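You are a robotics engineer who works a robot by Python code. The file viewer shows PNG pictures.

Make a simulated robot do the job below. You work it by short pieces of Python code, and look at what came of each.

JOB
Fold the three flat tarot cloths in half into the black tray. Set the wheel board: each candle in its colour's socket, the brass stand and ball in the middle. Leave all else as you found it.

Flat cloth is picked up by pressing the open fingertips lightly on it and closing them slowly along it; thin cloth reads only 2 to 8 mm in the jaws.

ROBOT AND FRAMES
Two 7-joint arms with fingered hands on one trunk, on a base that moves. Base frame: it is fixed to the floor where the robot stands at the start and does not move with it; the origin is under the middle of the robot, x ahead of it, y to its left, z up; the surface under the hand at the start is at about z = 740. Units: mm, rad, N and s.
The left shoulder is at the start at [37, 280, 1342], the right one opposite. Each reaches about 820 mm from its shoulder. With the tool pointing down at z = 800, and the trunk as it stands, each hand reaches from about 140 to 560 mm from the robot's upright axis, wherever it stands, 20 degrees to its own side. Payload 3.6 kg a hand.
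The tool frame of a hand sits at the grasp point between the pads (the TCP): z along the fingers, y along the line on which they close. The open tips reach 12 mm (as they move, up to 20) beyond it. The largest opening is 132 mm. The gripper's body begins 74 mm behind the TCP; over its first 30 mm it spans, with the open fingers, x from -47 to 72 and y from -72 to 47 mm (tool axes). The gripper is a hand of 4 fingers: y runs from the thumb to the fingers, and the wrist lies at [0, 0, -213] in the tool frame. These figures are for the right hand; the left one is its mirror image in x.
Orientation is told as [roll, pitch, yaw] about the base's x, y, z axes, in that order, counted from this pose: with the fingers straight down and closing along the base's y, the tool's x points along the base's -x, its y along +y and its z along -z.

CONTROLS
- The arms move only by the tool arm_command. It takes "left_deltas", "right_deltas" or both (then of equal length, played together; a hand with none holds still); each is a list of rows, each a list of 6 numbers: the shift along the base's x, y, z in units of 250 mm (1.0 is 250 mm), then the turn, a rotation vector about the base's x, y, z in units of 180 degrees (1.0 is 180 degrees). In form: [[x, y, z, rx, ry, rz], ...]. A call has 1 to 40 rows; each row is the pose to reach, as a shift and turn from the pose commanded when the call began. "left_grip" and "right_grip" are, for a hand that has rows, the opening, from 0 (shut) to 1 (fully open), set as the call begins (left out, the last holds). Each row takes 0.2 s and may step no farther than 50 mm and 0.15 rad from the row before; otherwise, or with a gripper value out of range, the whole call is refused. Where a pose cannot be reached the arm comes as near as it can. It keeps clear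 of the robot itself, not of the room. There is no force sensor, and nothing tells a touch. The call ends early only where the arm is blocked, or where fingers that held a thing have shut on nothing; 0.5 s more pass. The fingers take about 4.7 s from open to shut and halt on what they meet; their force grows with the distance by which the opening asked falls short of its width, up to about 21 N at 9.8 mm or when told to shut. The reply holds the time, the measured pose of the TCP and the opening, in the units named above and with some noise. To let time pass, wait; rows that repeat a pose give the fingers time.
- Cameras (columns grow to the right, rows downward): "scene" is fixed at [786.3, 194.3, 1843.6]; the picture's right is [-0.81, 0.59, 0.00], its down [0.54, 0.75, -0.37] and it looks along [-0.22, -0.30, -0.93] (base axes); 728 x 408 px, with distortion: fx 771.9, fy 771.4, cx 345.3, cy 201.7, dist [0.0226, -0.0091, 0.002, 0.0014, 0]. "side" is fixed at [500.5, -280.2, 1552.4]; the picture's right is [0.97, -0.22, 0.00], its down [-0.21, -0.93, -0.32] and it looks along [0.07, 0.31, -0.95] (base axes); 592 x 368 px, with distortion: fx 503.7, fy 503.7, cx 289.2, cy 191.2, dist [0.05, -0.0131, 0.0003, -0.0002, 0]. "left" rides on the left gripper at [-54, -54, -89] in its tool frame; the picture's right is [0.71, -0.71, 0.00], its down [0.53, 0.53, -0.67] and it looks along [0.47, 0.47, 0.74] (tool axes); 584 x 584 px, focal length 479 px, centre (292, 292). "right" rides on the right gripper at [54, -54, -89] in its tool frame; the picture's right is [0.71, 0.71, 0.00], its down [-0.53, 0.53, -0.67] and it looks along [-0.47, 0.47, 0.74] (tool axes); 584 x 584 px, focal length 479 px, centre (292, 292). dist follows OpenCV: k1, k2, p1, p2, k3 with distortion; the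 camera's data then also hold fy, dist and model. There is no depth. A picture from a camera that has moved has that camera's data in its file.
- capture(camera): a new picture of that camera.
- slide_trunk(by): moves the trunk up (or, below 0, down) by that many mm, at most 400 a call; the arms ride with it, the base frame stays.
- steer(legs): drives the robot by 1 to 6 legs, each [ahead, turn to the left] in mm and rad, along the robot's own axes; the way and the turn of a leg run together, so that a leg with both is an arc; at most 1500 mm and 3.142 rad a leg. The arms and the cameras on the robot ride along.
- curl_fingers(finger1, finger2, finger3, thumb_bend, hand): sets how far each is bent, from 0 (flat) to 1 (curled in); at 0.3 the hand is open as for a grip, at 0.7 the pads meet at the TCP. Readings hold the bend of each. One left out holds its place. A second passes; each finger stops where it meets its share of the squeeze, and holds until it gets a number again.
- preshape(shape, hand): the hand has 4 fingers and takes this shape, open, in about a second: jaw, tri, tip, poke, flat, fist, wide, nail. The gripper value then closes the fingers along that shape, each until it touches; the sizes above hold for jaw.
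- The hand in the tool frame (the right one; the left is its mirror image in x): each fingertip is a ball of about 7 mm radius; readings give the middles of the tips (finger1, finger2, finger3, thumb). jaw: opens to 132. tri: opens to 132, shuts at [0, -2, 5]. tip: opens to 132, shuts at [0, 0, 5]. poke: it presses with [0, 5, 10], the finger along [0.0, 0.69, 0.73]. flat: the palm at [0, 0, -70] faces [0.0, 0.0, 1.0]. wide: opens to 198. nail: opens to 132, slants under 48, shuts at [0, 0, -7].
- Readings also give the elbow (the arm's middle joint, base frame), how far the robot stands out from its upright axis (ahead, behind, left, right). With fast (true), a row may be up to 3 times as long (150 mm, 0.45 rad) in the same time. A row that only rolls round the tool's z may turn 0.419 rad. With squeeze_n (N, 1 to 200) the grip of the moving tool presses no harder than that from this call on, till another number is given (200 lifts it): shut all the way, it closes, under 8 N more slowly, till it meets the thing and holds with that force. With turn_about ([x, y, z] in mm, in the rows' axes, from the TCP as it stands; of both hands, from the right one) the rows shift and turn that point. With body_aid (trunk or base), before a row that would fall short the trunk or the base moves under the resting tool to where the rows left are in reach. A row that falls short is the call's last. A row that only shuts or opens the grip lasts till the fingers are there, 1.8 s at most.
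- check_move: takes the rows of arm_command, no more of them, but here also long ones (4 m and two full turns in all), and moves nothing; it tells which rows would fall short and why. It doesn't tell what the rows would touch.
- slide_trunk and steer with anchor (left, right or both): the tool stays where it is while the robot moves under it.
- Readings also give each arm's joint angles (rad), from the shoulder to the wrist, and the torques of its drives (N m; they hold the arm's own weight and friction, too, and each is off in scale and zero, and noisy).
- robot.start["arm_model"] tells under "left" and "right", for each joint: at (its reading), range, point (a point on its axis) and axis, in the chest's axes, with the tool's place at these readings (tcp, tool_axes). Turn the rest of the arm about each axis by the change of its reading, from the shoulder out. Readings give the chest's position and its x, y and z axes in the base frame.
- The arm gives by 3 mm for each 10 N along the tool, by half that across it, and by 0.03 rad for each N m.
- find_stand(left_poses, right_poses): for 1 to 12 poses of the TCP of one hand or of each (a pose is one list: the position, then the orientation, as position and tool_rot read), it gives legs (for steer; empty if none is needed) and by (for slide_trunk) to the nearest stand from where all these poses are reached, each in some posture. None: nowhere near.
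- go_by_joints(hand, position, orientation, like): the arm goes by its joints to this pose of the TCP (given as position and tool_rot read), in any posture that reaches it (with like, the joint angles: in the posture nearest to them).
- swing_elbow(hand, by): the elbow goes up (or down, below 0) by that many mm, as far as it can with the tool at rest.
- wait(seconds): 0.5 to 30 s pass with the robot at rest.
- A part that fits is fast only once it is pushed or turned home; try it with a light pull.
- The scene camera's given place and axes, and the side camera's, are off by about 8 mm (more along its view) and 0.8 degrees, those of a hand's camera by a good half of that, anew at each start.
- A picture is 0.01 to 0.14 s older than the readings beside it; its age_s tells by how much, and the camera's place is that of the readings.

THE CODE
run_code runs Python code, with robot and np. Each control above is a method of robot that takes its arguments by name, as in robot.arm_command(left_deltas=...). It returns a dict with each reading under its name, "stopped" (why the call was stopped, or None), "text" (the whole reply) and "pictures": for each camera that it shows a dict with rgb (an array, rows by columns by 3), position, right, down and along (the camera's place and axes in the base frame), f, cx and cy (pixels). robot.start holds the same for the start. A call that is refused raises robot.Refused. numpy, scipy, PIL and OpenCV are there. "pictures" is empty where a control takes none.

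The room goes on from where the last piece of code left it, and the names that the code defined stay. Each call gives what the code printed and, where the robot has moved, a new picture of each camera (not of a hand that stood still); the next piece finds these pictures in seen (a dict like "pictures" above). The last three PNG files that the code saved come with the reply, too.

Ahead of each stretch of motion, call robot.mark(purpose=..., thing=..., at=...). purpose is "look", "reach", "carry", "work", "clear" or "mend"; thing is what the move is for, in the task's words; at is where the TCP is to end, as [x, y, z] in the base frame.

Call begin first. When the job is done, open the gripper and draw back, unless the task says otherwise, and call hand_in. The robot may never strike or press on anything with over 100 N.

Request:
begin()

```text
The code runs in /workdir/runs/start0.
t: 0.0
left_position: [414.5, 74.8, 964.2]
left_tool_rot: [-0.004, -0.009, 0.002]
left_gripper_width: 131.8
left_shape: jaw
left_bend: [0.3, 0.3, 0.3, 0.3]
left_fingertips: [[-73.0, 0.1, 5.1], [0.1, 73.1, 5.4], [73.0, 0.2, 4.9], [-0.3, -72.4, 5.1]]
left_joint angles: [1.004, 0.445, -1.18, 1.616, -2.065, 1.553, -0.283]
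left_joint torques: [12.83, 2.31, 5.25, 3.07, 0.0, -0.05, 0.09]
left_elbow: [306.2, 344.9, 1195.8]
right_position: [487.0, -303.7, 927.6]
right_tool_rot: [0.003, 0.0, 0.001]
right_gripper_width: 131.8
right_shape: jaw
right_bend: [0.3, 0.3, 0.3, 0.3]
right_fingertips: [[72.5, 0.5, 4.4], [0.7, 72.4, 4.9], [-72.2, -0.6, 5.0], [0.1, -72.5, 4.6]]
right_joint angles: [0.904, 0.866, -1.159, 1.428, 1.248, -1.299, -0.846]
right_joint torques: [14.39, 6.19, 4.91, 1.24, -0.07, 0.0, -0.08]
right_elbow: [262.0, -465.9, 1228.0]
trunk travel left (down, up): [-609.0, 67.0]
robot x, y, heading: [0.5, -2.3, 0.002]
stands out: [570.0, 260.0, 410.0, 540.0]
chest position: [1.6, 0.2, 1331.8]
chest axes: [[1.0, 0.0002, -0.0021], [-0.0002, 1.0, 0.0], [0.0021, 0.0, 1.0]]
at 0 s; pictures: scene, right, left, side
```

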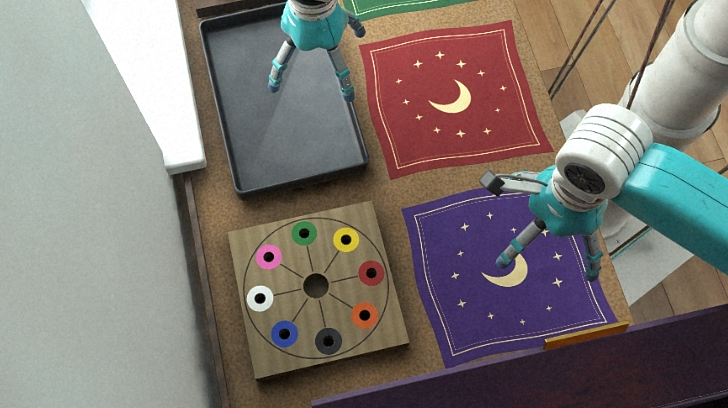

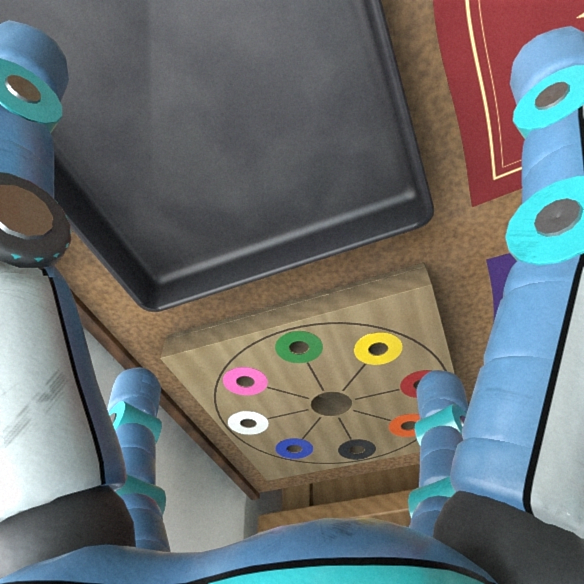

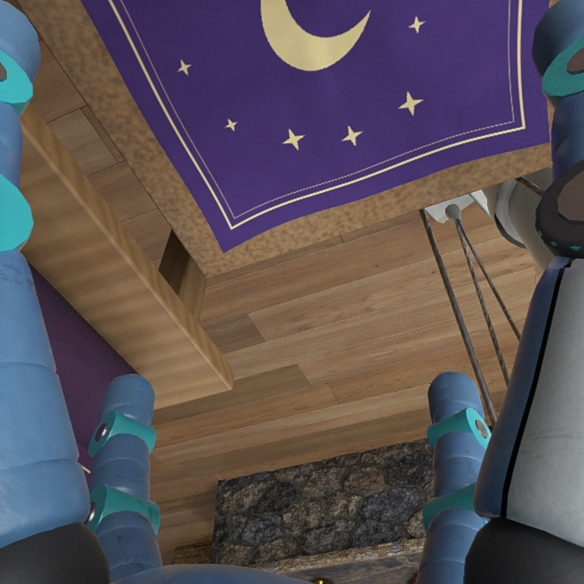

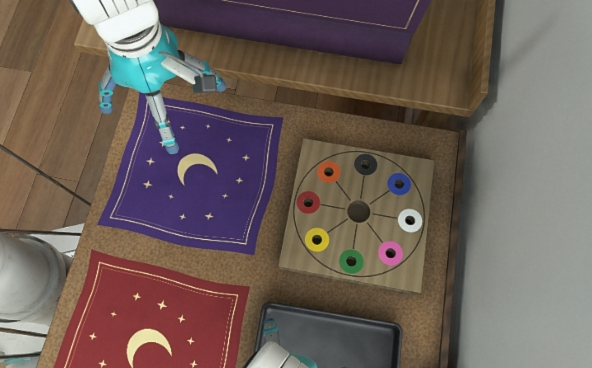

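```python
import numpy as np, cv2, json
from PIL import Image
S=robot.start
print(S.keys())
print(S['text'])
for k,v in S['pictures'].items():
    print(k,{a:(b if a!='rgb' else b.shape) for a,b in v.items()})
print(S['arm_model'])
def save(name,p,scale=2,crop=None):
    im=p['rgb'] if isinstance(p,dict) else p
    if crop: im=im[crop[1]:crop[3],crop[0]:crop[2]]
    im=cv2.resize(np.ascontiguousarray(im),None,fx=scale,fy=scale,interpolation=cv2.INTER_CUBIC)
    Image.fromarray(im).save(name+'.png')
save('a',S['pictures']['scene'],2)
save('b',S['pictures']['side'],2.5)
```

```text
dict_keys(['stopped', 'text', 't', 'left_position', 'left_tool_rot', 'left_gripper_width', 'left_shape', 'left_bend', 'left_fingertips', 'left_joint angles', 'left_joint torques', 'left_elbow', 'right_position', 'right_tool_rot', 'right_gripper_width', 'right_shape', 'right_bend', 'right_fingertips', 'right_joint angles', 'right_joint torques', 'right_elbow', 'trunk travel left (down, up)', 'robot x, y, heading', 'stands out', 'chest position', 'chest axes', 'pictures', 'arm_model'])
t: 0.0
left_position: [414.5, 74.8, 964.2]
left_tool_rot: [-0.004, -0.009, 0.002]
left_gripper_width: 131.8
left_shape: jaw
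left_bend: [0.3, 0.3, 0.3, 0.3]
left_fingertips: [[-73.0, 0.1, 5.1], [0.1, 73.1, 5.4], [73.0, 0.2, 4.9], [-0.3, -72.4, 5.1]]
left_joint angles: [1.004, 0.445, -1.18, 1.616, -2.065, 1.553, -0.283]
left_joint torques: [12.83, 2.31, 5.25, 3.07, 0.0, -0.05, 0.09]
left_elbow: [306.2, 344.9, 1195.8]
right_position: [487.0, -303.7, 927.6]
right_tool_rot: [0.003, 0.0, 0.001]
right_gripper_width: 131.8
right_shape: jaw
right_bend: [0.3, 0.3, 0.3, 0.3]
right_fingertips: [[72.5, 0.5, 4.4], [0.7, 72.4, 4.9], [-72.2, -0.6, 5.0], [0.1, -72.5, 4.6]]
right_joint angles: [0.904, 0.866, -1.159, 1.428, 1.248, -1.299, -0.846]
right_joint torques: [14.39, 6.19, 4.91, 1.24, -0.07, 0.0, -0.08]
right_elbow: [262.0, -465.9, 1228.0]
trunk travel left (down, up): [-609.0, 67.0]
robot x, y, heading: [0.5, -2.3, 0.002]
stands out: [570.0, 260.0, 410.0, 540.0]
chest position: [1.6, 0.2, 1331.8]
chest axes: [[1.0, 0.0002, -0.0021], [-0.0002, 1.0, 0.0], [0.0021, 0.0, 1.0]]
scene {'position': array([ 786.3,  194.3, 1843.6]), 'right': array([-0.8101,  0.5862,  0.    ]), 'down': array([ 0.5438,  0.7515, -0.3736]), 'along': array([-0.219 , -0.3026, -0.9276]), 'f': 771.9, 'cx': 345.3, 'cy': 201.7, 'fy': 771.4, 'dist': array([ 0.0226, -0.0091,  0.002 ,  0.0014,  0.    ]), 'model': 'radial', 'age_s': 0.044, 'rgb': (408, 728, 3)}
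right {'position': array([ 434.1, -358.3, 1016.9]), 'right': array([-0.709 ,  0.7052,  0.0027]), 'down': array([0.5246, 0.5249, 0.6704]), 'along': array([ 0.4713,  0.4767, -0.742 ]), 'f': 479.3, 'cx': 292.0, 'cy': 292.0, 'age_s': 0.036, 'rgb': (584, 584, 3)}
left {'position': array([ 467.3,   20.5, 1053.2]), 'right': array([-0.7055, -0.7087, -0.0032]), 'down': array([-0.5321,  0.5267,  0.663 ]), 'along': array([-0.4682,  0.4695, -0.7486]), 'f': 479.3, 'cx': 292.0, 'cy': 292.0, 'age_s': 0.037, 'rgb': (584, 584, 3)}
side {'position': array([ 500.5, -280.2, 1552.4]), 'right': array([ 0.9749, -0.2226,  0.    ]), 'down': array([-0.2113, -0.9253, -0.315 ]), 'along': array([ 0.0701,  0.3071, -0.9491]), 'f': 503.7, 'cx': 289.2, 'cy': 191.2, 'fy': 503.7, 'dist': array([ 0.05  , -0.0131,  0.0003, -0.0002,  0.    ]), 'model': 'radial', 'age_s': 0.045, 'rgb': (368, 592, 3)}
{'left': {'at': [1.00287, 0.44576, -1.17949, 1.61635, -2.06507, 1.55369, -0.28187], 'range': [[-1.15192, 2.96706], [-0.40143, 2.56563], [-2.56563, 2.56563], [0.03491, 2.51327], [-2.86234, 2.86234], [-2.00713, 2.00713], [-3.00197, 3.00197]], 'point': [[18.8, 214.6, 1.5], [35.7, 279.9, 10.4], [113.8, 307.6, -33.1], [305.4, 344.6, -135.5], [355.9, 263.5, -150.1], [410.7, 75.5, -152.1], [411.3, 75.3, -207.1]], 'axis': [[0.0003, -0.9553, -0.2955], [0.5371, -0.2491, 0.8059], [-0.8345, -0.296, 0.4647], [-0.4497, -0.1214, -0.8849], [-0.28, 0.96, 0.0105], [0.96, 0.2799, 0.0099], [-0.0113, 0.0035, 0.9999]], 'slides': [False, False, False, False, False, False, False], 'tcp': [413.1, 74.8, -365.0], 'tool_axes': [[-0.9999, -0.0017, -0.0113], [-0.0017, 1.0, -0.0035], [0.0113, -0.0035, -0.9999]]}, 'right': {'at': [0.90443, 0.86533, -1.15907, 1.42785, 1.24861, -1.29887, -0.84736], 'range': [[-1.15192, 2.96706], [-0.40143, 2.56563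], [-2.56563, 2.56563], [0.03491, 2.51327], [-2.86234, 2.86234], [-2.00713, 2.00713], [-3.00197, 3.00197]], 'point': [[18.8, -214.5, 1.5], [34.6, -280.3, 8.9], [96.7, -342.6, -22.9], [260.2, -466.5, -103.5], [343.3, -429.8, -136.7], [484.6, -304.4, -188.3], [484.8, -304.2, -243.3]], 'axis': [[-0.0003, -0.9553, 0.2955], [-0.6175, -0.2323, -0.7515], [0.6641, -0.666, -0.3398], [0.3972, -0.0708, 0.915], [0.7216, 0.6401, -0.2637], [0.6636, -0.7481, 0.0001], [0.0038, 0.0033, -1.0]], 'slides': [False, False, False, False, False, False, False], 'tcp': [485.4, -303.7, -401.2], 'tool_axes': [[-1.0, -0.0022, -0.0039], [-0.0022, 1.0, 0.0033], [0.0038, 0.0033, -1.0]]}}
at 0 s; pictures: a.png, b.png
```

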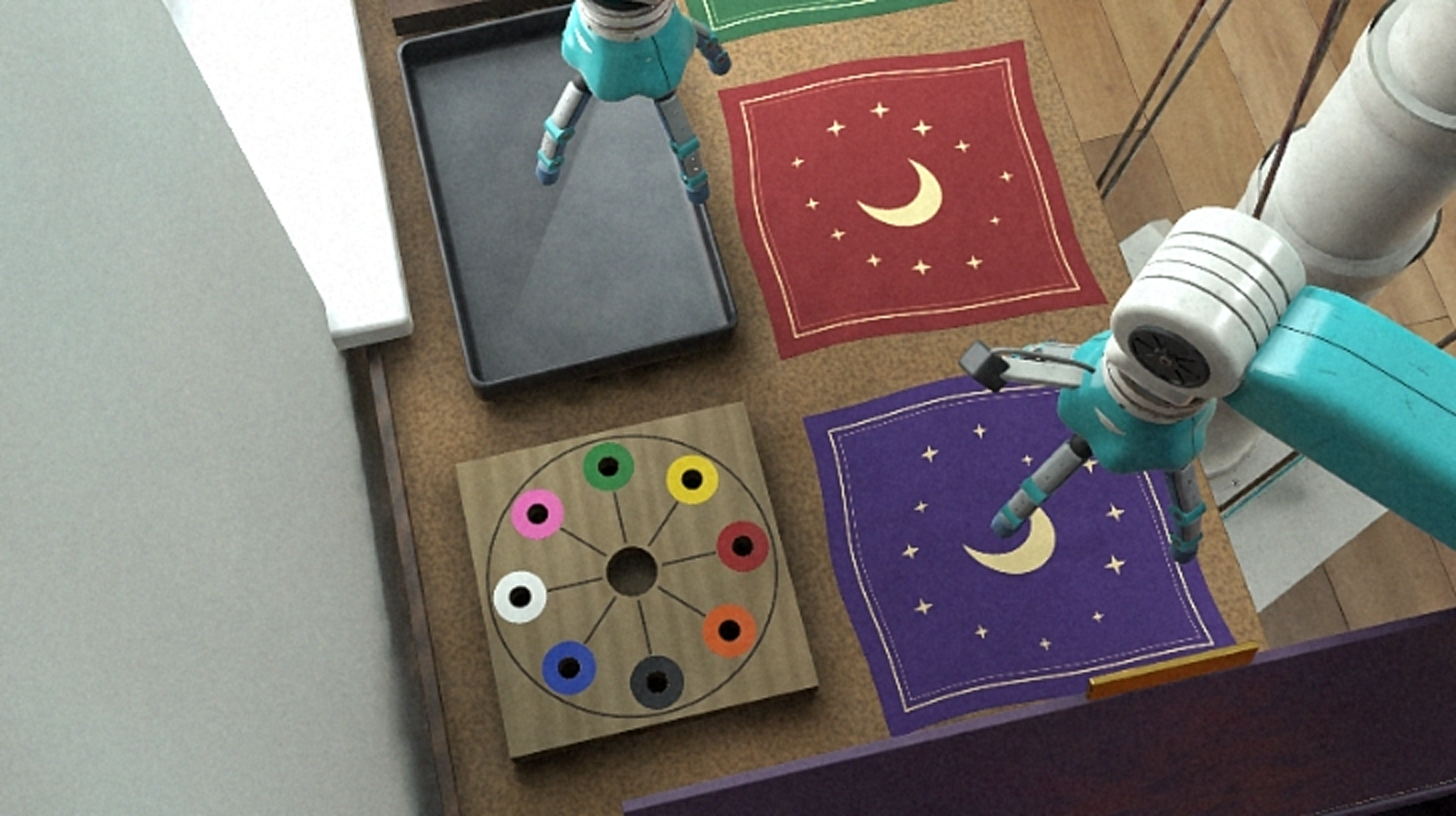

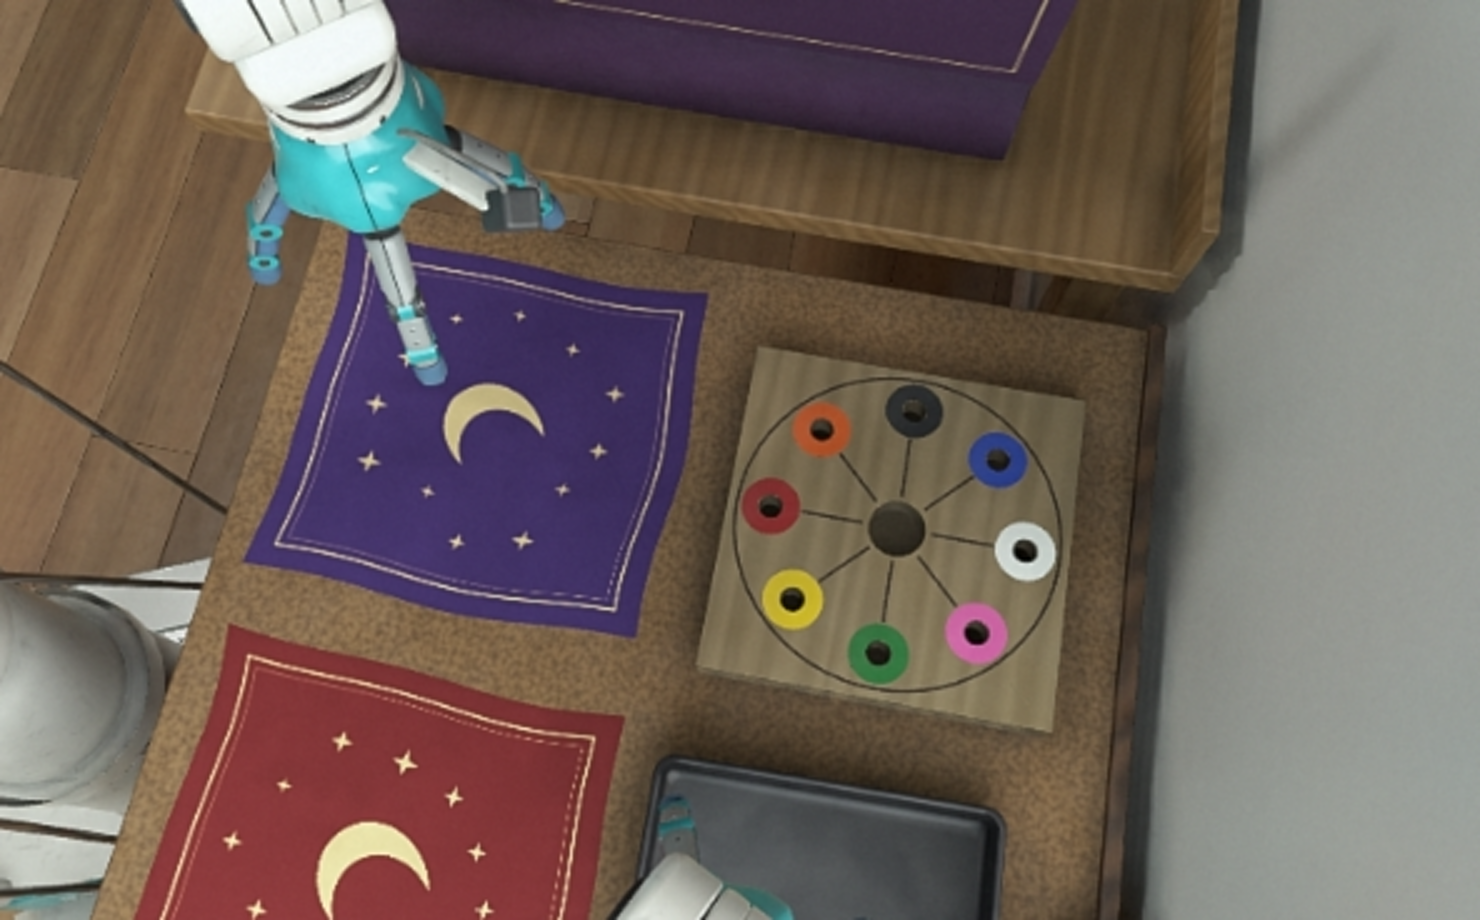

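```python
def Rcam(p): return np.array([p['right'],p['down'],p['along']],float)
def Kof(p): return np.array([[p['f'],0,p['cx']],[0,p.get('fy',p['f']),p['cy']],[0,0,1.]])
def Dof(p): return np.array(p.get('dist',np.zeros(5)),float)
def proj(p,P):
    P=np.atleast_2d(np.array(P,float)); c=(P-np.array(p['position']))@Rcam(p).T
    x=c[:,0]/c[:,2]; y=c[:,1]/c[:,2]; k1,k2,p1,p2,k3=Dof(p)
    r2=x*x+y*y; f=1+k1*r2+k2*r2*r2+k3*r2**3
    xd=x*f+2*p1*x*y+p2*(r2+2*x*x); yd=y*f+p1*(r2+2*y*y)+2*p2*x*y
    uv=np.stack([p['f']*xd+p['cx'],p.get('fy',p['f'])*yd+p['cy']],1)
    uv[(c[:,2]<1)|(r2>2)]=-1e4
    return uv
def ray(p,uv):
    n=cv2.undistortPoints(np.array(uv,float).reshape(-1,1,2),Kof(p),Dof(p)).reshape(-1,2)
    d=np.c_[n,np.ones(len(n))]@Rcam(p)
    return d/np.linalg.norm(d,axis=1)[:,None]
def onz(p,uv,z):
    d=ray(p,uv); o=np.array(p['position']); return o+d*((z-o[2])/d[:,2])[:,None]
def tri(obs):
    A=np.zeros((3,3));b=np.zeros(3);L=[]
    for p,uv in obs:
        d=ray(p,uv)[0];o=np.array(p['position']);M=np.eye(3)-np.outer(d,d);A+=M;b+=M@o;L.append((M,o))
    X=np.linalg.solve(A,b);return X,[round(float(np.linalg.norm(M@(X-o))),1) for M,o in L]
def ortho(p,z,xr,yr,s=1.0,grid=50):
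    # top view: up = +x, left = +y
    xs=np.arange(xr[1],xr[0],-1/s); ys=np.arange(yr[1],yr[0],-1/s)
    Y,X=np.meshgrid(ys,xs); uv=proj(p,np.c_[X.ravel(),Y.ravel(),np.full(X.size,z)]).astype(np.float32)
    im=cv2.remap(np.ascontiguousarray(p['rgb']),uv[:,0].reshape(X.shape),uv[:,1].reshape(X.shape),cv2.INTER_CUBIC)
    if grid:
        for x in range(int(np.ceil(xr[0]/grid))*grid,int(xr[1]),grid):
            r=int(round((xr[1]-x)*s)); ov=im.copy(); cv2.line(ov,(0,r),(im.shape[1],r),(0,255,255),1); im=cv2.addWeighted(ov,.35,im,.65,0); cv2.putText(im,str(x),(2,r-2),0,.4,(255,255,0),1)
        for y in range(int(np.ceil(yr[0]/grid))*grid,int(yr[1]),grid):
            c=int(round((yr[1]-y)*s)); ov=im.copy(); cv2.line(ov,(c,0),(c,im.shape[0]),(0,255,255),1); im=cv2.addWeighted(ov,.35,im,.65,0); cv2.putText(im,str(y),(c+2,12),0,.4,(255,255,0),1)
    return im
def sv(n,im): Image.fromarray(im).save(n+'.png')
P0=S['pictures']
sv('a',ortho(P0['scene'],740,(100,1100),(-800,500),1.0,100))
sv('b',ortho(P0['side'],740,(100,1100),(-800,500),1.0,100))
sc,sd,rr,ll=P0['scene'],P0['side'],P0['right'],P0['left']
pts={'green':((304,233),(351.3,261.3),(298.5,347)),'yellow':((346,239.5),(316.8,239.5),(377.5,348)),'white':((260,298),(410,220.5),(247,423)),'blue':((284.3,333.5),(399,184),(293,448)),'black':((328.3,340.5),(365.6,164.4),(356,449)),'pink':((268.7,256.7),(390.5,253),(245,381)),'mid':((316,285.5),(358.6,211.5),(331,404))}
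for k,(a,b,c) in pts.items(): print(k,tri([(sc,a),(sd,b)]),tri([(sc,a),(sd,b),(rr,c)]))
print('red corner',tri([(sc,(390,179)),(sd,(249.6,286.5))]),tri([(sc,(390,179)),(sd,(249.6,286.5)),(rr,(471,205))]))
print('red corner2',tri([(sc,(553,151)),(sd,(91.5,250))]))
print('purple',tri([(sc,(402.5,208.5)),(sd,(254,254.5))]))
```

```text
green (array([ 619.2039654 , -156.16092911,  771.5910831 ]), [9.3, 9.3]) (array([ 620.79215238, -157.13195145,  774.33095275]), [11.3, 7.3, 4.0])
yellow (array([ 575.18689503, -110.97792014,  771.90745363]), [9.0, 9.0]) (array([ 577.78644865, -112.35588838,  773.90309939]), [11.9, 6.2, 5.8])
white (array([ 726.53581489, -112.96596587,  772.631751  ]), [10.3, 10.3]) (array([ 727.8387358 , -114.40079652,  773.15745957]), [12.2, 8.3, 4.0])
blue (array([727.28486403, -50.16077171, 772.95598173]), [10.2, 10.2]) (array([729.22417094, -51.94158555, 772.31329502]), [12.8, 7.7, 5.2])
black (array([683.35728076,  -5.39750146, 773.92137194]), [10.0, 10.0]) (array([685.82418253,  -7.17654907, 772.85995105]), [13.0, 7.0, 6.1])
pink (array([ 681.86332772, -156.71922834,  772.20924126]), [9.7, 9.7]) (array([ 682.8499935 , -157.68745802,  773.5362377 ]), [11.3, 8.2, 3.0])
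mid (array([651.27695045, -80.61198706, 771.61033071]), [9.8, 9.8]) (array([653.22773921, -82.08241895, 773.04354914]), [12.3, 7.3, 5.0])
red corner (array([ 456.67871209, -156.70819765,  748.48484303]), [8.0, 8.0]) (array([ 461.00248082, -157.45359736,  751.63950501]), [11.7, 4.6, 7.7])
red corner2 (array([221.18216025, -43.39401695, 748.50466742]), [7.0, 7.0])
purple (array([ 472.24834918, -107.28711392,  748.07807313]), [9.6, 9.6])
at 0 s; pictures: a.png, b.png
```

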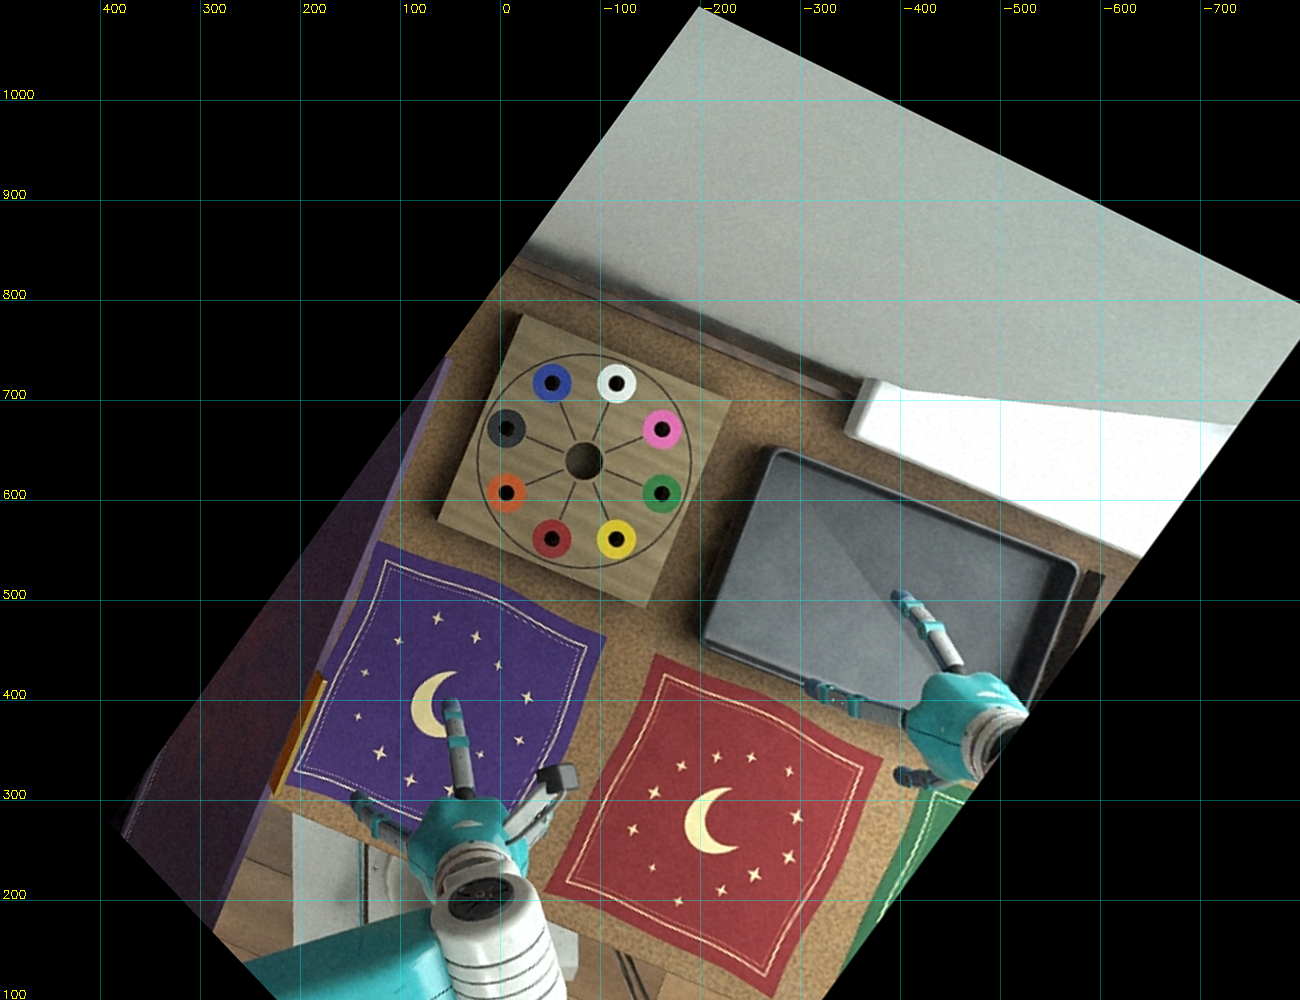

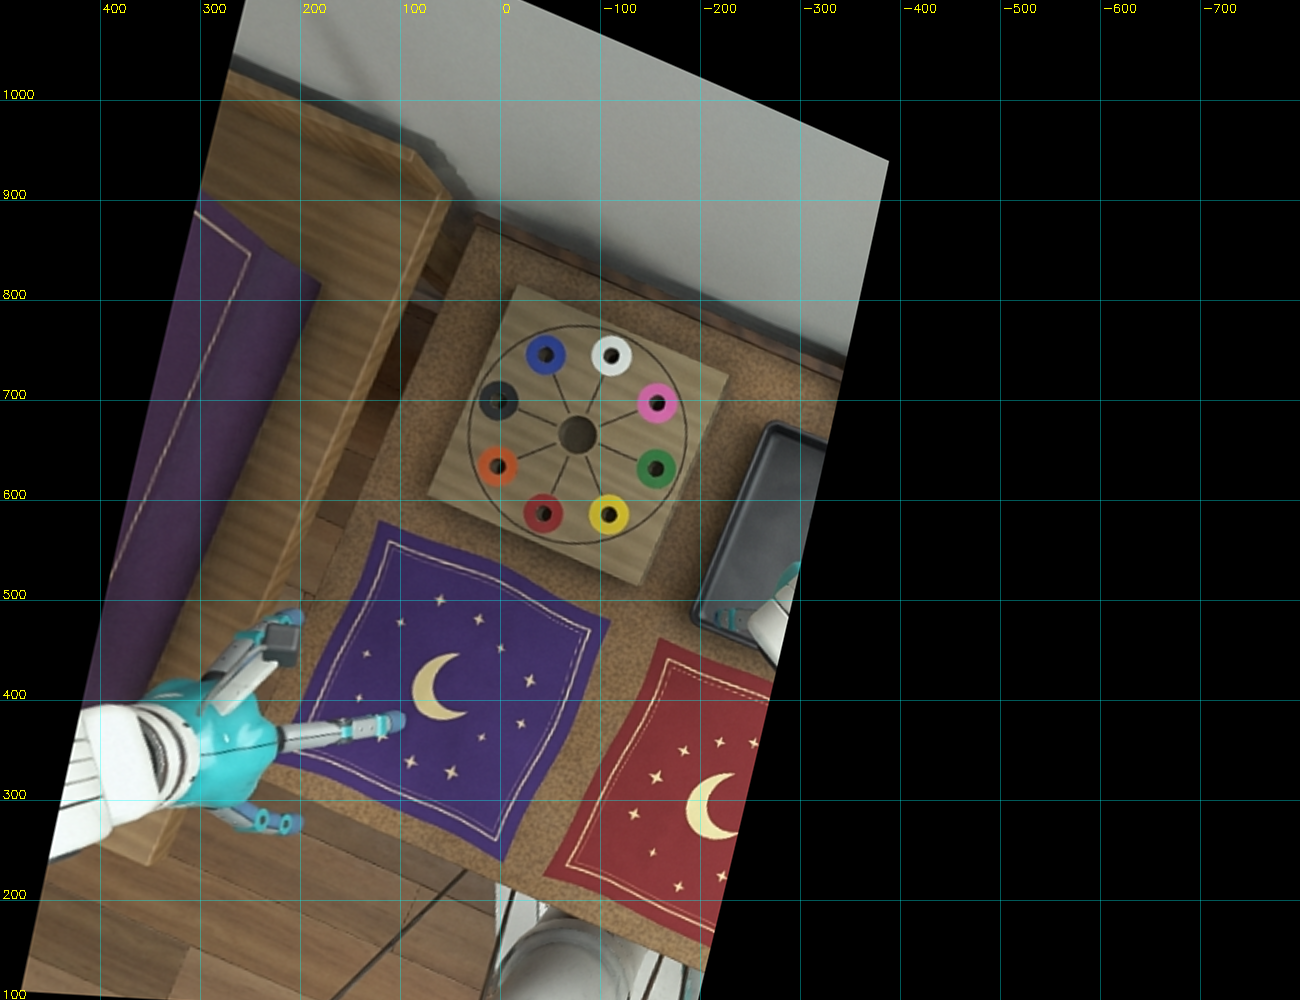

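```python
from scipy.spatial.transform import Rotation as Rot, Slerp
np.set_printoptions(precision=2,suppress=True,linewidth=160)
R0=np.diag([-1.,1,-1])
def Rrpy(r): return Rot.from_euler('xyz',r)
def Rtool(r): return Rrpy(r).as_matrix()@R0
last=S
def pose(h,r=None):
    r=r or last
    return np.array(r[h+'_position'],float),Rrpy(r[h+'_tool_rot'])
cmd={h:pose(h) for h in('left','right')}
TH=np.radians(-22.5)
def T(u,v,z): return np.array([u*np.cos(TH)-v*np.sin(TH),u*np.sin(TH)+v*np.cos(TH),z])
def UV(p):
    p=np.array(p,float); return np.stack([p[...,0]*np.cos(TH)+p[...,1]*np.sin(TH),-p[...,0]*np.sin(TH)+p[...,1]*np.cos(TH),p[...,2]],-1)
def torows(h,path):
    p0,r0=cmd[h]
    return [list((np.array(p)-p0)/250)+list((r*r0.inv()).as_rotvec()/np.pi) for p,r in path]
def line(a,b,n,ease=True):
    (p0,r0),(p1,r1)=a,b; rv=(r1*r0.inv()).as_rotvec(); out=[]
    for i in range(1,n+1):
        s=i/n
        if ease: s=0.6*s+0.4*(3*s*s-2*s**3)
        out.append((p0+(np.array(p1)-p0)*s,Rot.from_rotvec(rv*s)*r0))
    return out
def nrows(a,b,v=40,w=0.12):
    return max(1,int(np.ceil(max(np.linalg.norm(np.array(b[0])-a[0])/v,(b[1]*a[1].inv()).magnitude()/w))))
def brief(r):
    print('t',r['t'],'stopped',r['stopped'],'base',r['robot x, y, heading'],'chest',r['chest position'])
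    for h in('left','right'):
        print(' ',h,r[h+'_position'],'uv',UV(r[h+'_position']),r[h+'_tool_rot'],'w',r[h+'_gripper_width'],'elb',r[h+'_elbow'])
def sync(r):
    global last; last=r
    for h in('left','right'): cmd[h]=pose(h,r)
log=[]
def play(left=None,right=None,quiet=False,**kw):
    global last
    a={}
    if left is not None: a['left_deltas']=torows('left',left)
    if right is not None: a['right_deltas']=torows('right',right)
    r=robot.arm_command(**a,**kw); last=r; log.append(r)
    for h,pa in(('left',left),('right',right)):
        if pa is not None:
            cmd[h]=(np.array(pa[-1][0],float),pa[-1][1])
            e=np.linalg.norm(pose(h)[0]-cmd[h][0])
            if r['stopped'] or e>6: print('!!',h,'off by',round(e,1),r['stopped'])
    if not quiet: brief(r)
    return r
def check(left=None,right=None):
    a={}
    if left is not None: a['left_deltas']=torows('left',left)
    if right is not None: a['right_deltas']=torows('right',right)
    r=robot.check_move(**a); return r['text'] if isinstance(r,dict) else r
tgt=(np.array([370,-340,1050.]),Rrpy([0,0,-2.15]))
pa=line(cmd['right'],tgt,nrows(cmd['right'],tgt))
print(len(pa),check(right=pa))
Y=TH-np.pi/2
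def P6(p,yaw): return [float(x) for x in p]+[0,0,float(yaw)]
for nm,(u,v) in dict(purple=(348,209),red=(344,-87),green=(345,-385)).items():
    print(nm,robot.find_stand(left_poses=[P6(T(u,v+110,748),Y)],right_poses=[P6(T(u,v-110,748),Y)]))
print('tray',robot.find_stand(left_poses=[P6(T(660,-54,880),Y),P6(T(547,-54,755),Y)],right_poses=[P6(T(660,-274,880),Y),P6(T(547,-274,755),Y)]))
print('board',robot.find_stand(left_poses=[P6(T(720,174,850),0),P6(T(550,174,850),0)]))
```

```text
18 every row is in reach
right fingertips at the last pose, as now bent (base frame): [[408.0, -280.0, 1046.0], [429.0, -379.0, 1047.0], [330.0, -400.0, 1047.0], [308.0, -300.0, 1047.0]]
purple {'stopped': None, 'text': 'legs: []\nby: -200.0', 'legs': [], 'by': -200.0, 'pictures': {}}
red {'stopped': None, 'text': 'legs: [[0.0, -0.785], [106.1, 0.0], [0.0, 0.785]]\nby: -100.0', 'legs': [[0.0, -0.785], [106.1, 0.0], [0.0, 0.785]], 'by': -100.0, 'pictures': {}}
green {'stopped': None, 'text': 'legs: [[0.0, -1.571], [225.0, 0.0], [0.0, 1.309]]\nby: -200.0', 'legs': [[0.0, -1.571], [225.0, 0.0], [0.0, 1.309]], 'by': -200.0, 'pictures': {}}
tray {'stopped': None, 'text': 'legs: [[0.0, -0.785], [106.1, 0.0], [0.0, 0.262]]\nby: -300.0', 'legs': [[0.0, -0.785], [106.1, 0.0], [0.0, 0.262]], 'by': -300.0, 'pictures': {}}
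board {'stopped': None, 'text': 'legs: [[0.0, -0.785], [106.1, 0.0], [0.0, -0.262]]\nby: -100.0', 'legs': [[0.0, -0.785], [106.1, 0.0], [0.0, -0.262]], 'by': -100.0, 'pictures': {}}
at 0 s; pictures: scene, side
```

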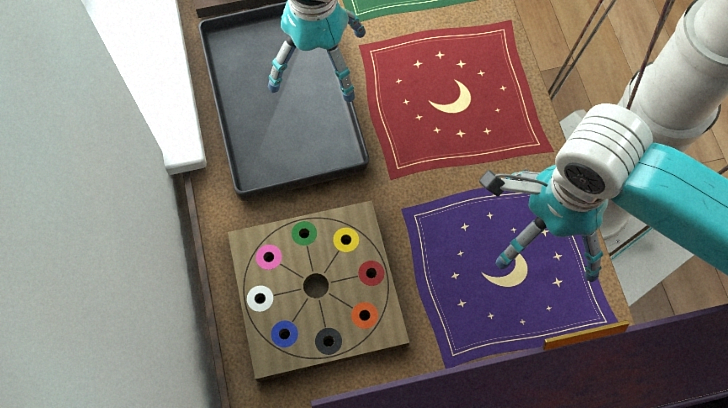

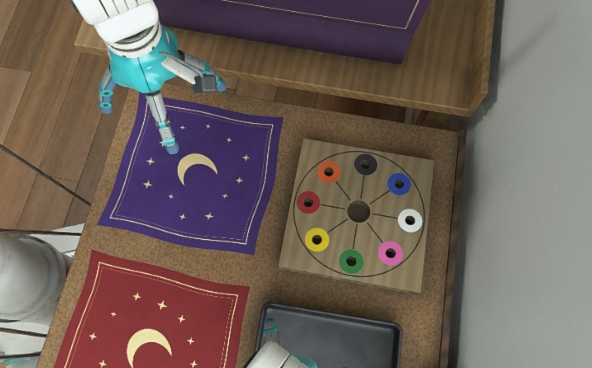

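```python
robot.mark(purpose="look",thing="green tarot cloth and candles",at=[370,-340,1050])
r=play(right=pa)
P1=r['pictures']; print(P1.keys())
save('a',P1['right'],2)
```

```text
t 4.7 stopped None base [0.5, -2.3, 0.002] chest [1.5, 0.2, 1331.6]
  left [414.8, 74.7, 964.3] uv [354.64 227.75 964.3 ] [-0.004, -0.007, 0.002] w 131.8 elb [307.0, 344.2, 1196.1]
  right [369.2, -340.1, 1051.3] uv [ 471.25 -172.92 1051.3 ] [0.004, -0.002, -2.148] w 131.8 elb [173.7, -554.0, 1276.0]
dict_keys([])
Traceback (most recent call last):
  File "code4", line 5, in <module>
    save('a',P1['right'],2)
             ~~^^^^^^^^^
KeyError: 'right'
at 5 s; pictures: scene, right, side
```

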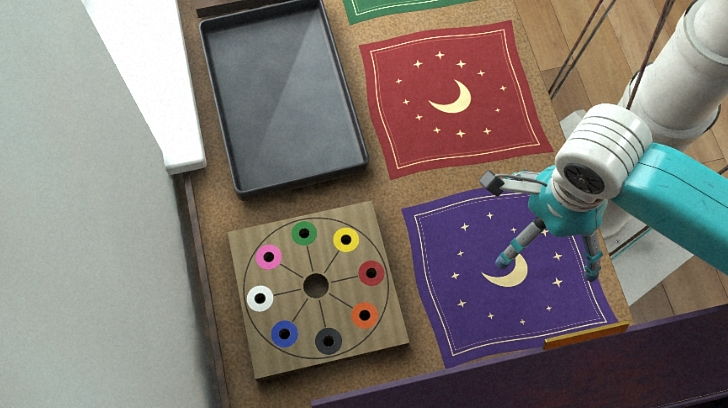

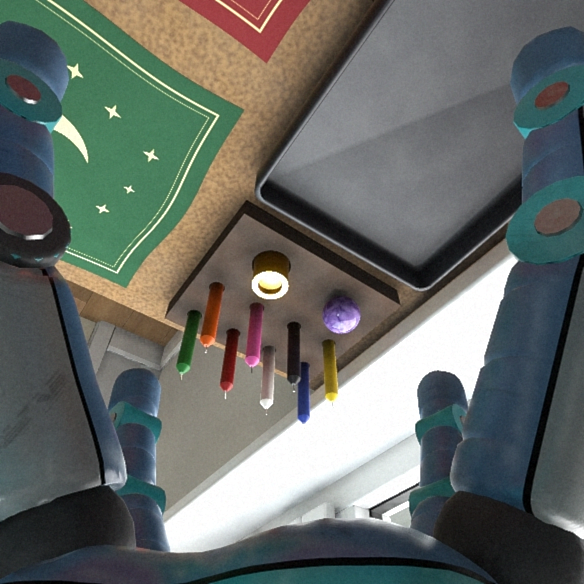

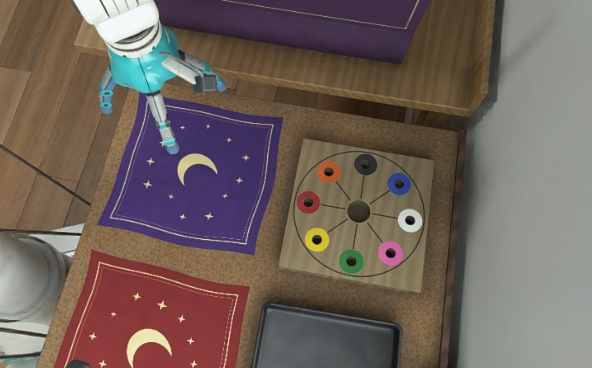

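```python
P1=dict(seen); r1=last
print(P1.keys())
im=P1['right']['rgb'][180:440,150:420][::-1,::-1]
sv('a',cv2.resize(np.ascontiguousarray(im),None,fx=4,fy=4,interpolation=cv2.INTER_CUBIC))
def orthoT(p,z,ur,vr,s=1.0,grid=50):
    us=np.arange(ur[1],ur[0],-1/s); vs=np.arange(vr[1],vr[0],-1/s)
    V,U=np.meshgrid(vs,us); P=T(U.ravel(),V.ravel(),np.full(U.size,z)).T
    uv=proj(p,P).astype(np.float32)
    im=cv2.remap(np.ascontiguousarray(p['rgb']),uv[:,0].reshape(U.shape),uv[:,1].reshape(U.shape),cv2.INTER_CUBIC)
    if grid:
        for x in range(int(np.ceil(ur[0]/grid))*grid,int(ur[1]),grid):
            r=int(round((ur[1]-x)*s)); ov=im.copy(); cv2.line(ov,(0,r),(im.shape[1],r),(0,255,255),1); im=cv2.addWeighted(ov,.3,im,.7,0); cv2.putText(im,str(x),(2,r-2),0,.4,(255,255,0),1)
        for y in range(int(np.ceil(vr[0]/grid))*grid,int(vr[1]),grid):
            c=int(round((vr[1]-y)*s)); ov=im.copy(); cv2.line(ov,(c,0),(c,im.shape[0]),(0,255,255),1); im=cv2.addWeighted(ov,.3,im,.7,0); cv2.putText(im,str(y),(c+2,12),0,.4,(255,255,0),1)
    return im
sv('b',orthoT(P1['right'],741,(150,900),(-750,0),1.4,50))
sv('c',orthoT(P1['scene'],741,(150,900),(-500,450),1.4,50))
```

```text
dict_keys(['scene', 'right', 'left', 'side'])
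at 5 s; pictures: a.png, b.png, c.png
```

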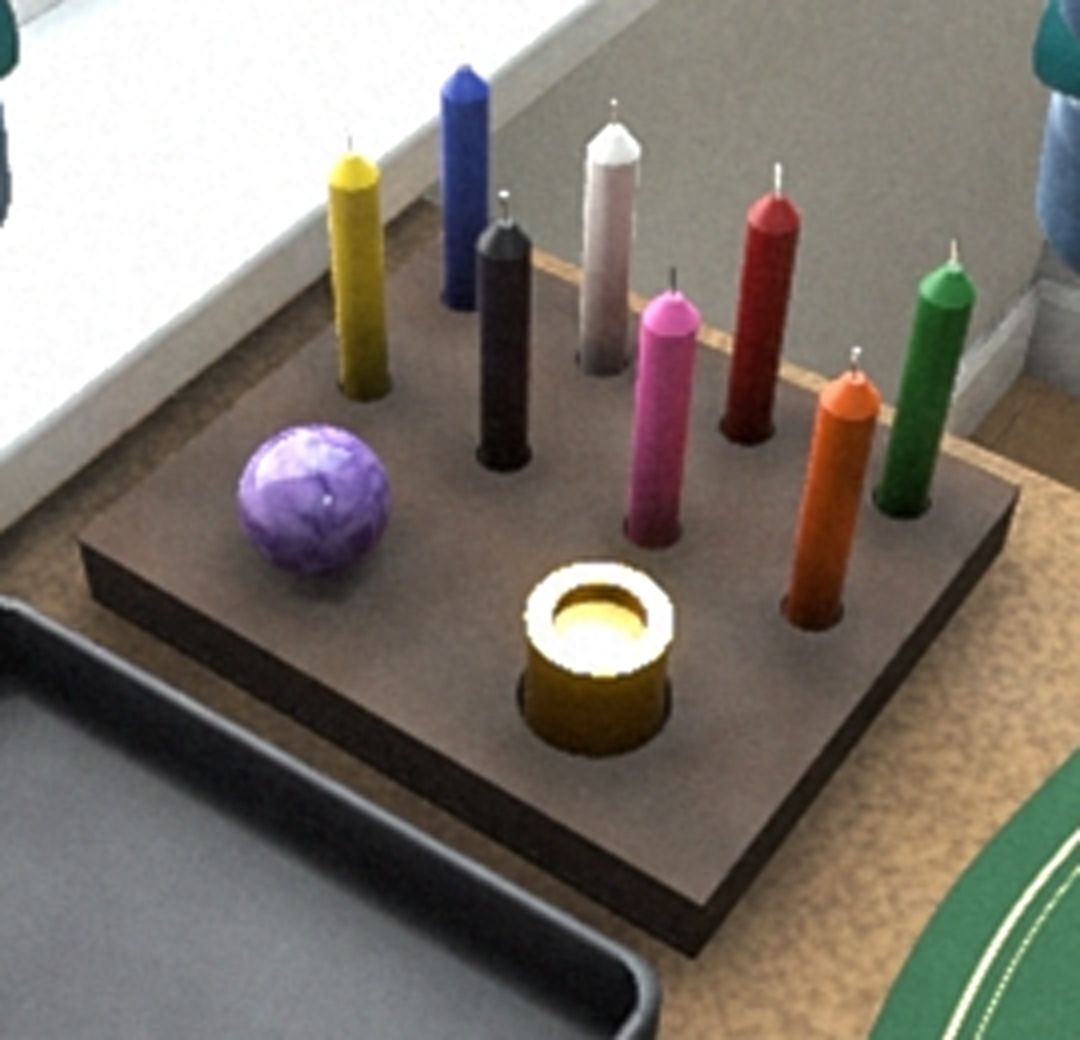

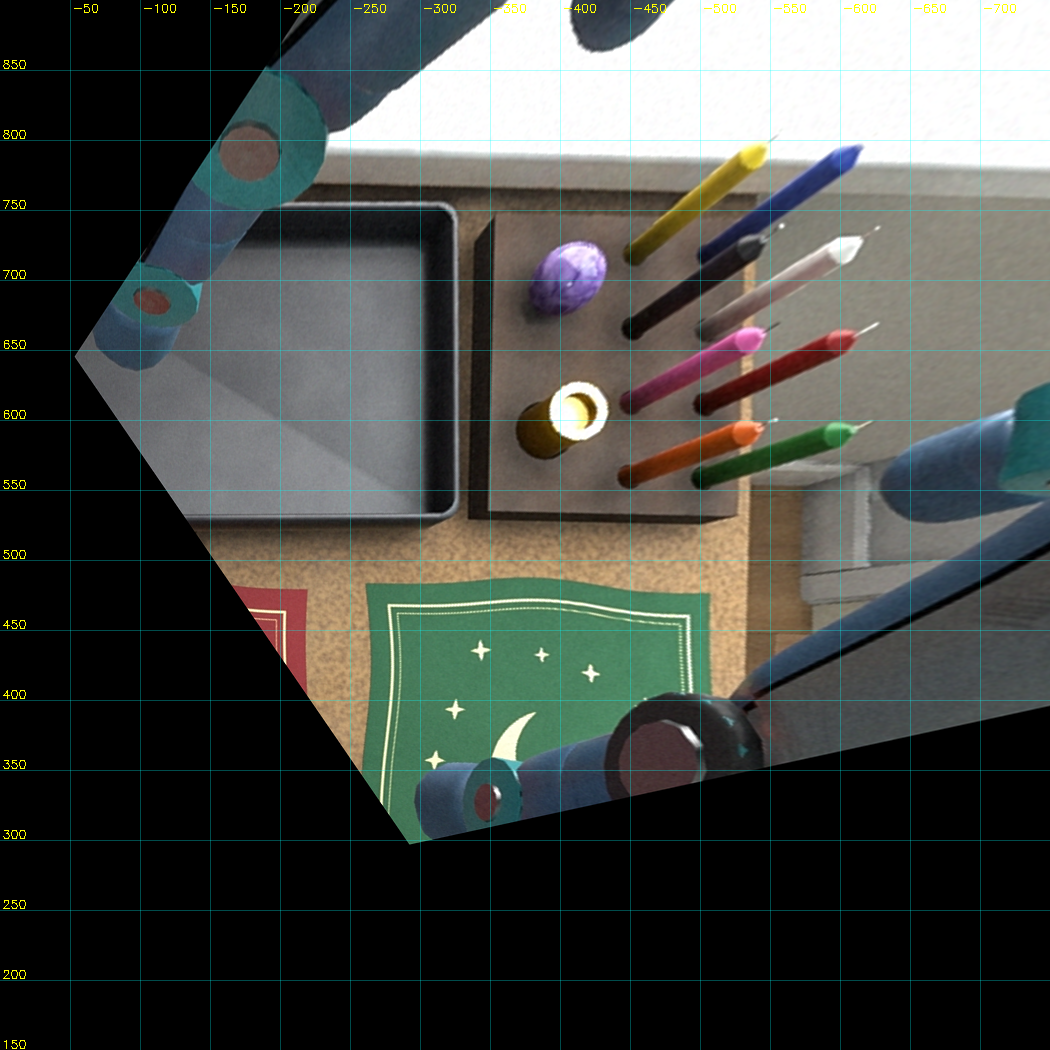

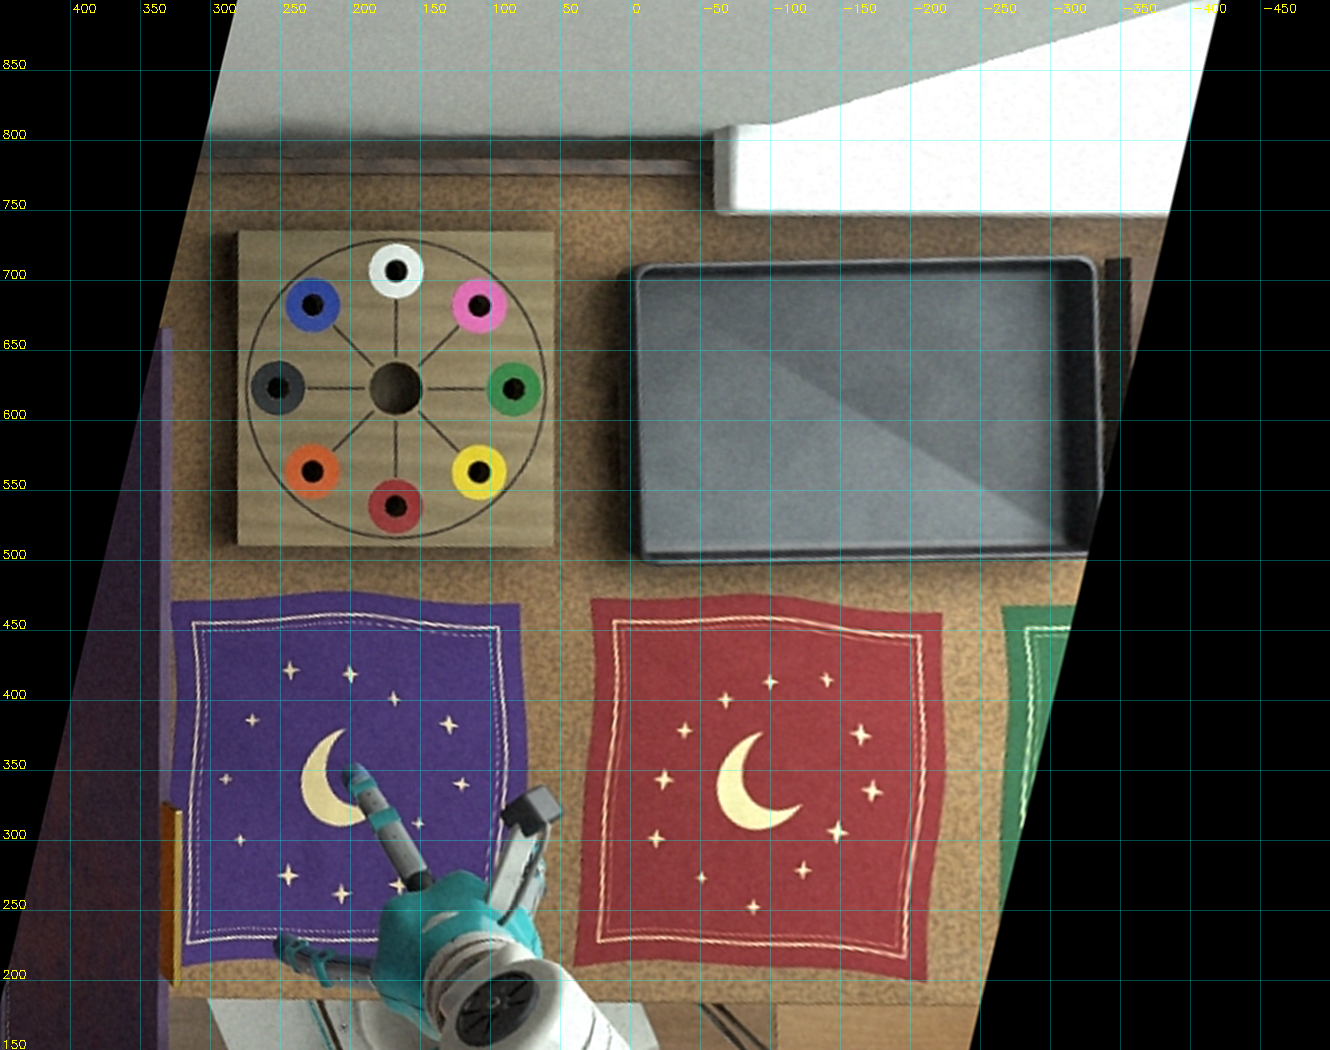

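```python
def avg(cam,n=6):
    ps=[robot.capture(camera=cam)['pictures'][cam] for i in range(n)]
    p=dict(ps[-1]); p['rgb']=np.mean([q['rgb'].astype(float) for q in ps],0).round().astype(np.uint8)
    for k in('position','right','down','along'): p[k]=np.mean([q[k] for q in ps],0)
    return p
A1={c:avg(c) for c in('scene','side','left','right')}
def gcrop(p,box,s,step=20,gam=1.0):
    im=p['rgb'] if isinstance(p,dict) else p
    x0,y0,x1,y1=box; im=im[y0:y1,x0:x1]
    im=(255*(im/255.)**gam).astype(np.uint8)
    im=cv2.resize(np.ascontiguousarray(im),None,fx=s,fy=s,interpolation=cv2.INTER_CUBIC)
    if step:
        for x in range(-(-x0//step)*step,x1,step):
            c=int((x-x0+.5)*s); cv2.line(im,(c,0),(c,8),(255,255,0),1); cv2.putText(im,str(x),(c+2,20),0,.4,(255,255,0),1)
        for y in range(-(-y0//step)*step,y1,step):
            c=int((y-y0+.5)*s); cv2.line(im,(0,c),(8,c),(255,255,0),1); cv2.putText(im,str(y),(10,c+4),0,.4,(255,255,0),1)
    return im
sv('a',gcrop(A1['scene'],(500,0,728,330),3.5))
sv('b',gcrop(A1['side'],(0,120,140,368),4.5))
sv('c',gcrop(A1['left'],(380,130,584,450),3.5,gam=.8))
r=robot.capture(camera='side'); print(r['text'])
```

```text
taken
at 5 s; pictures: a.png, b.png, c.png
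```

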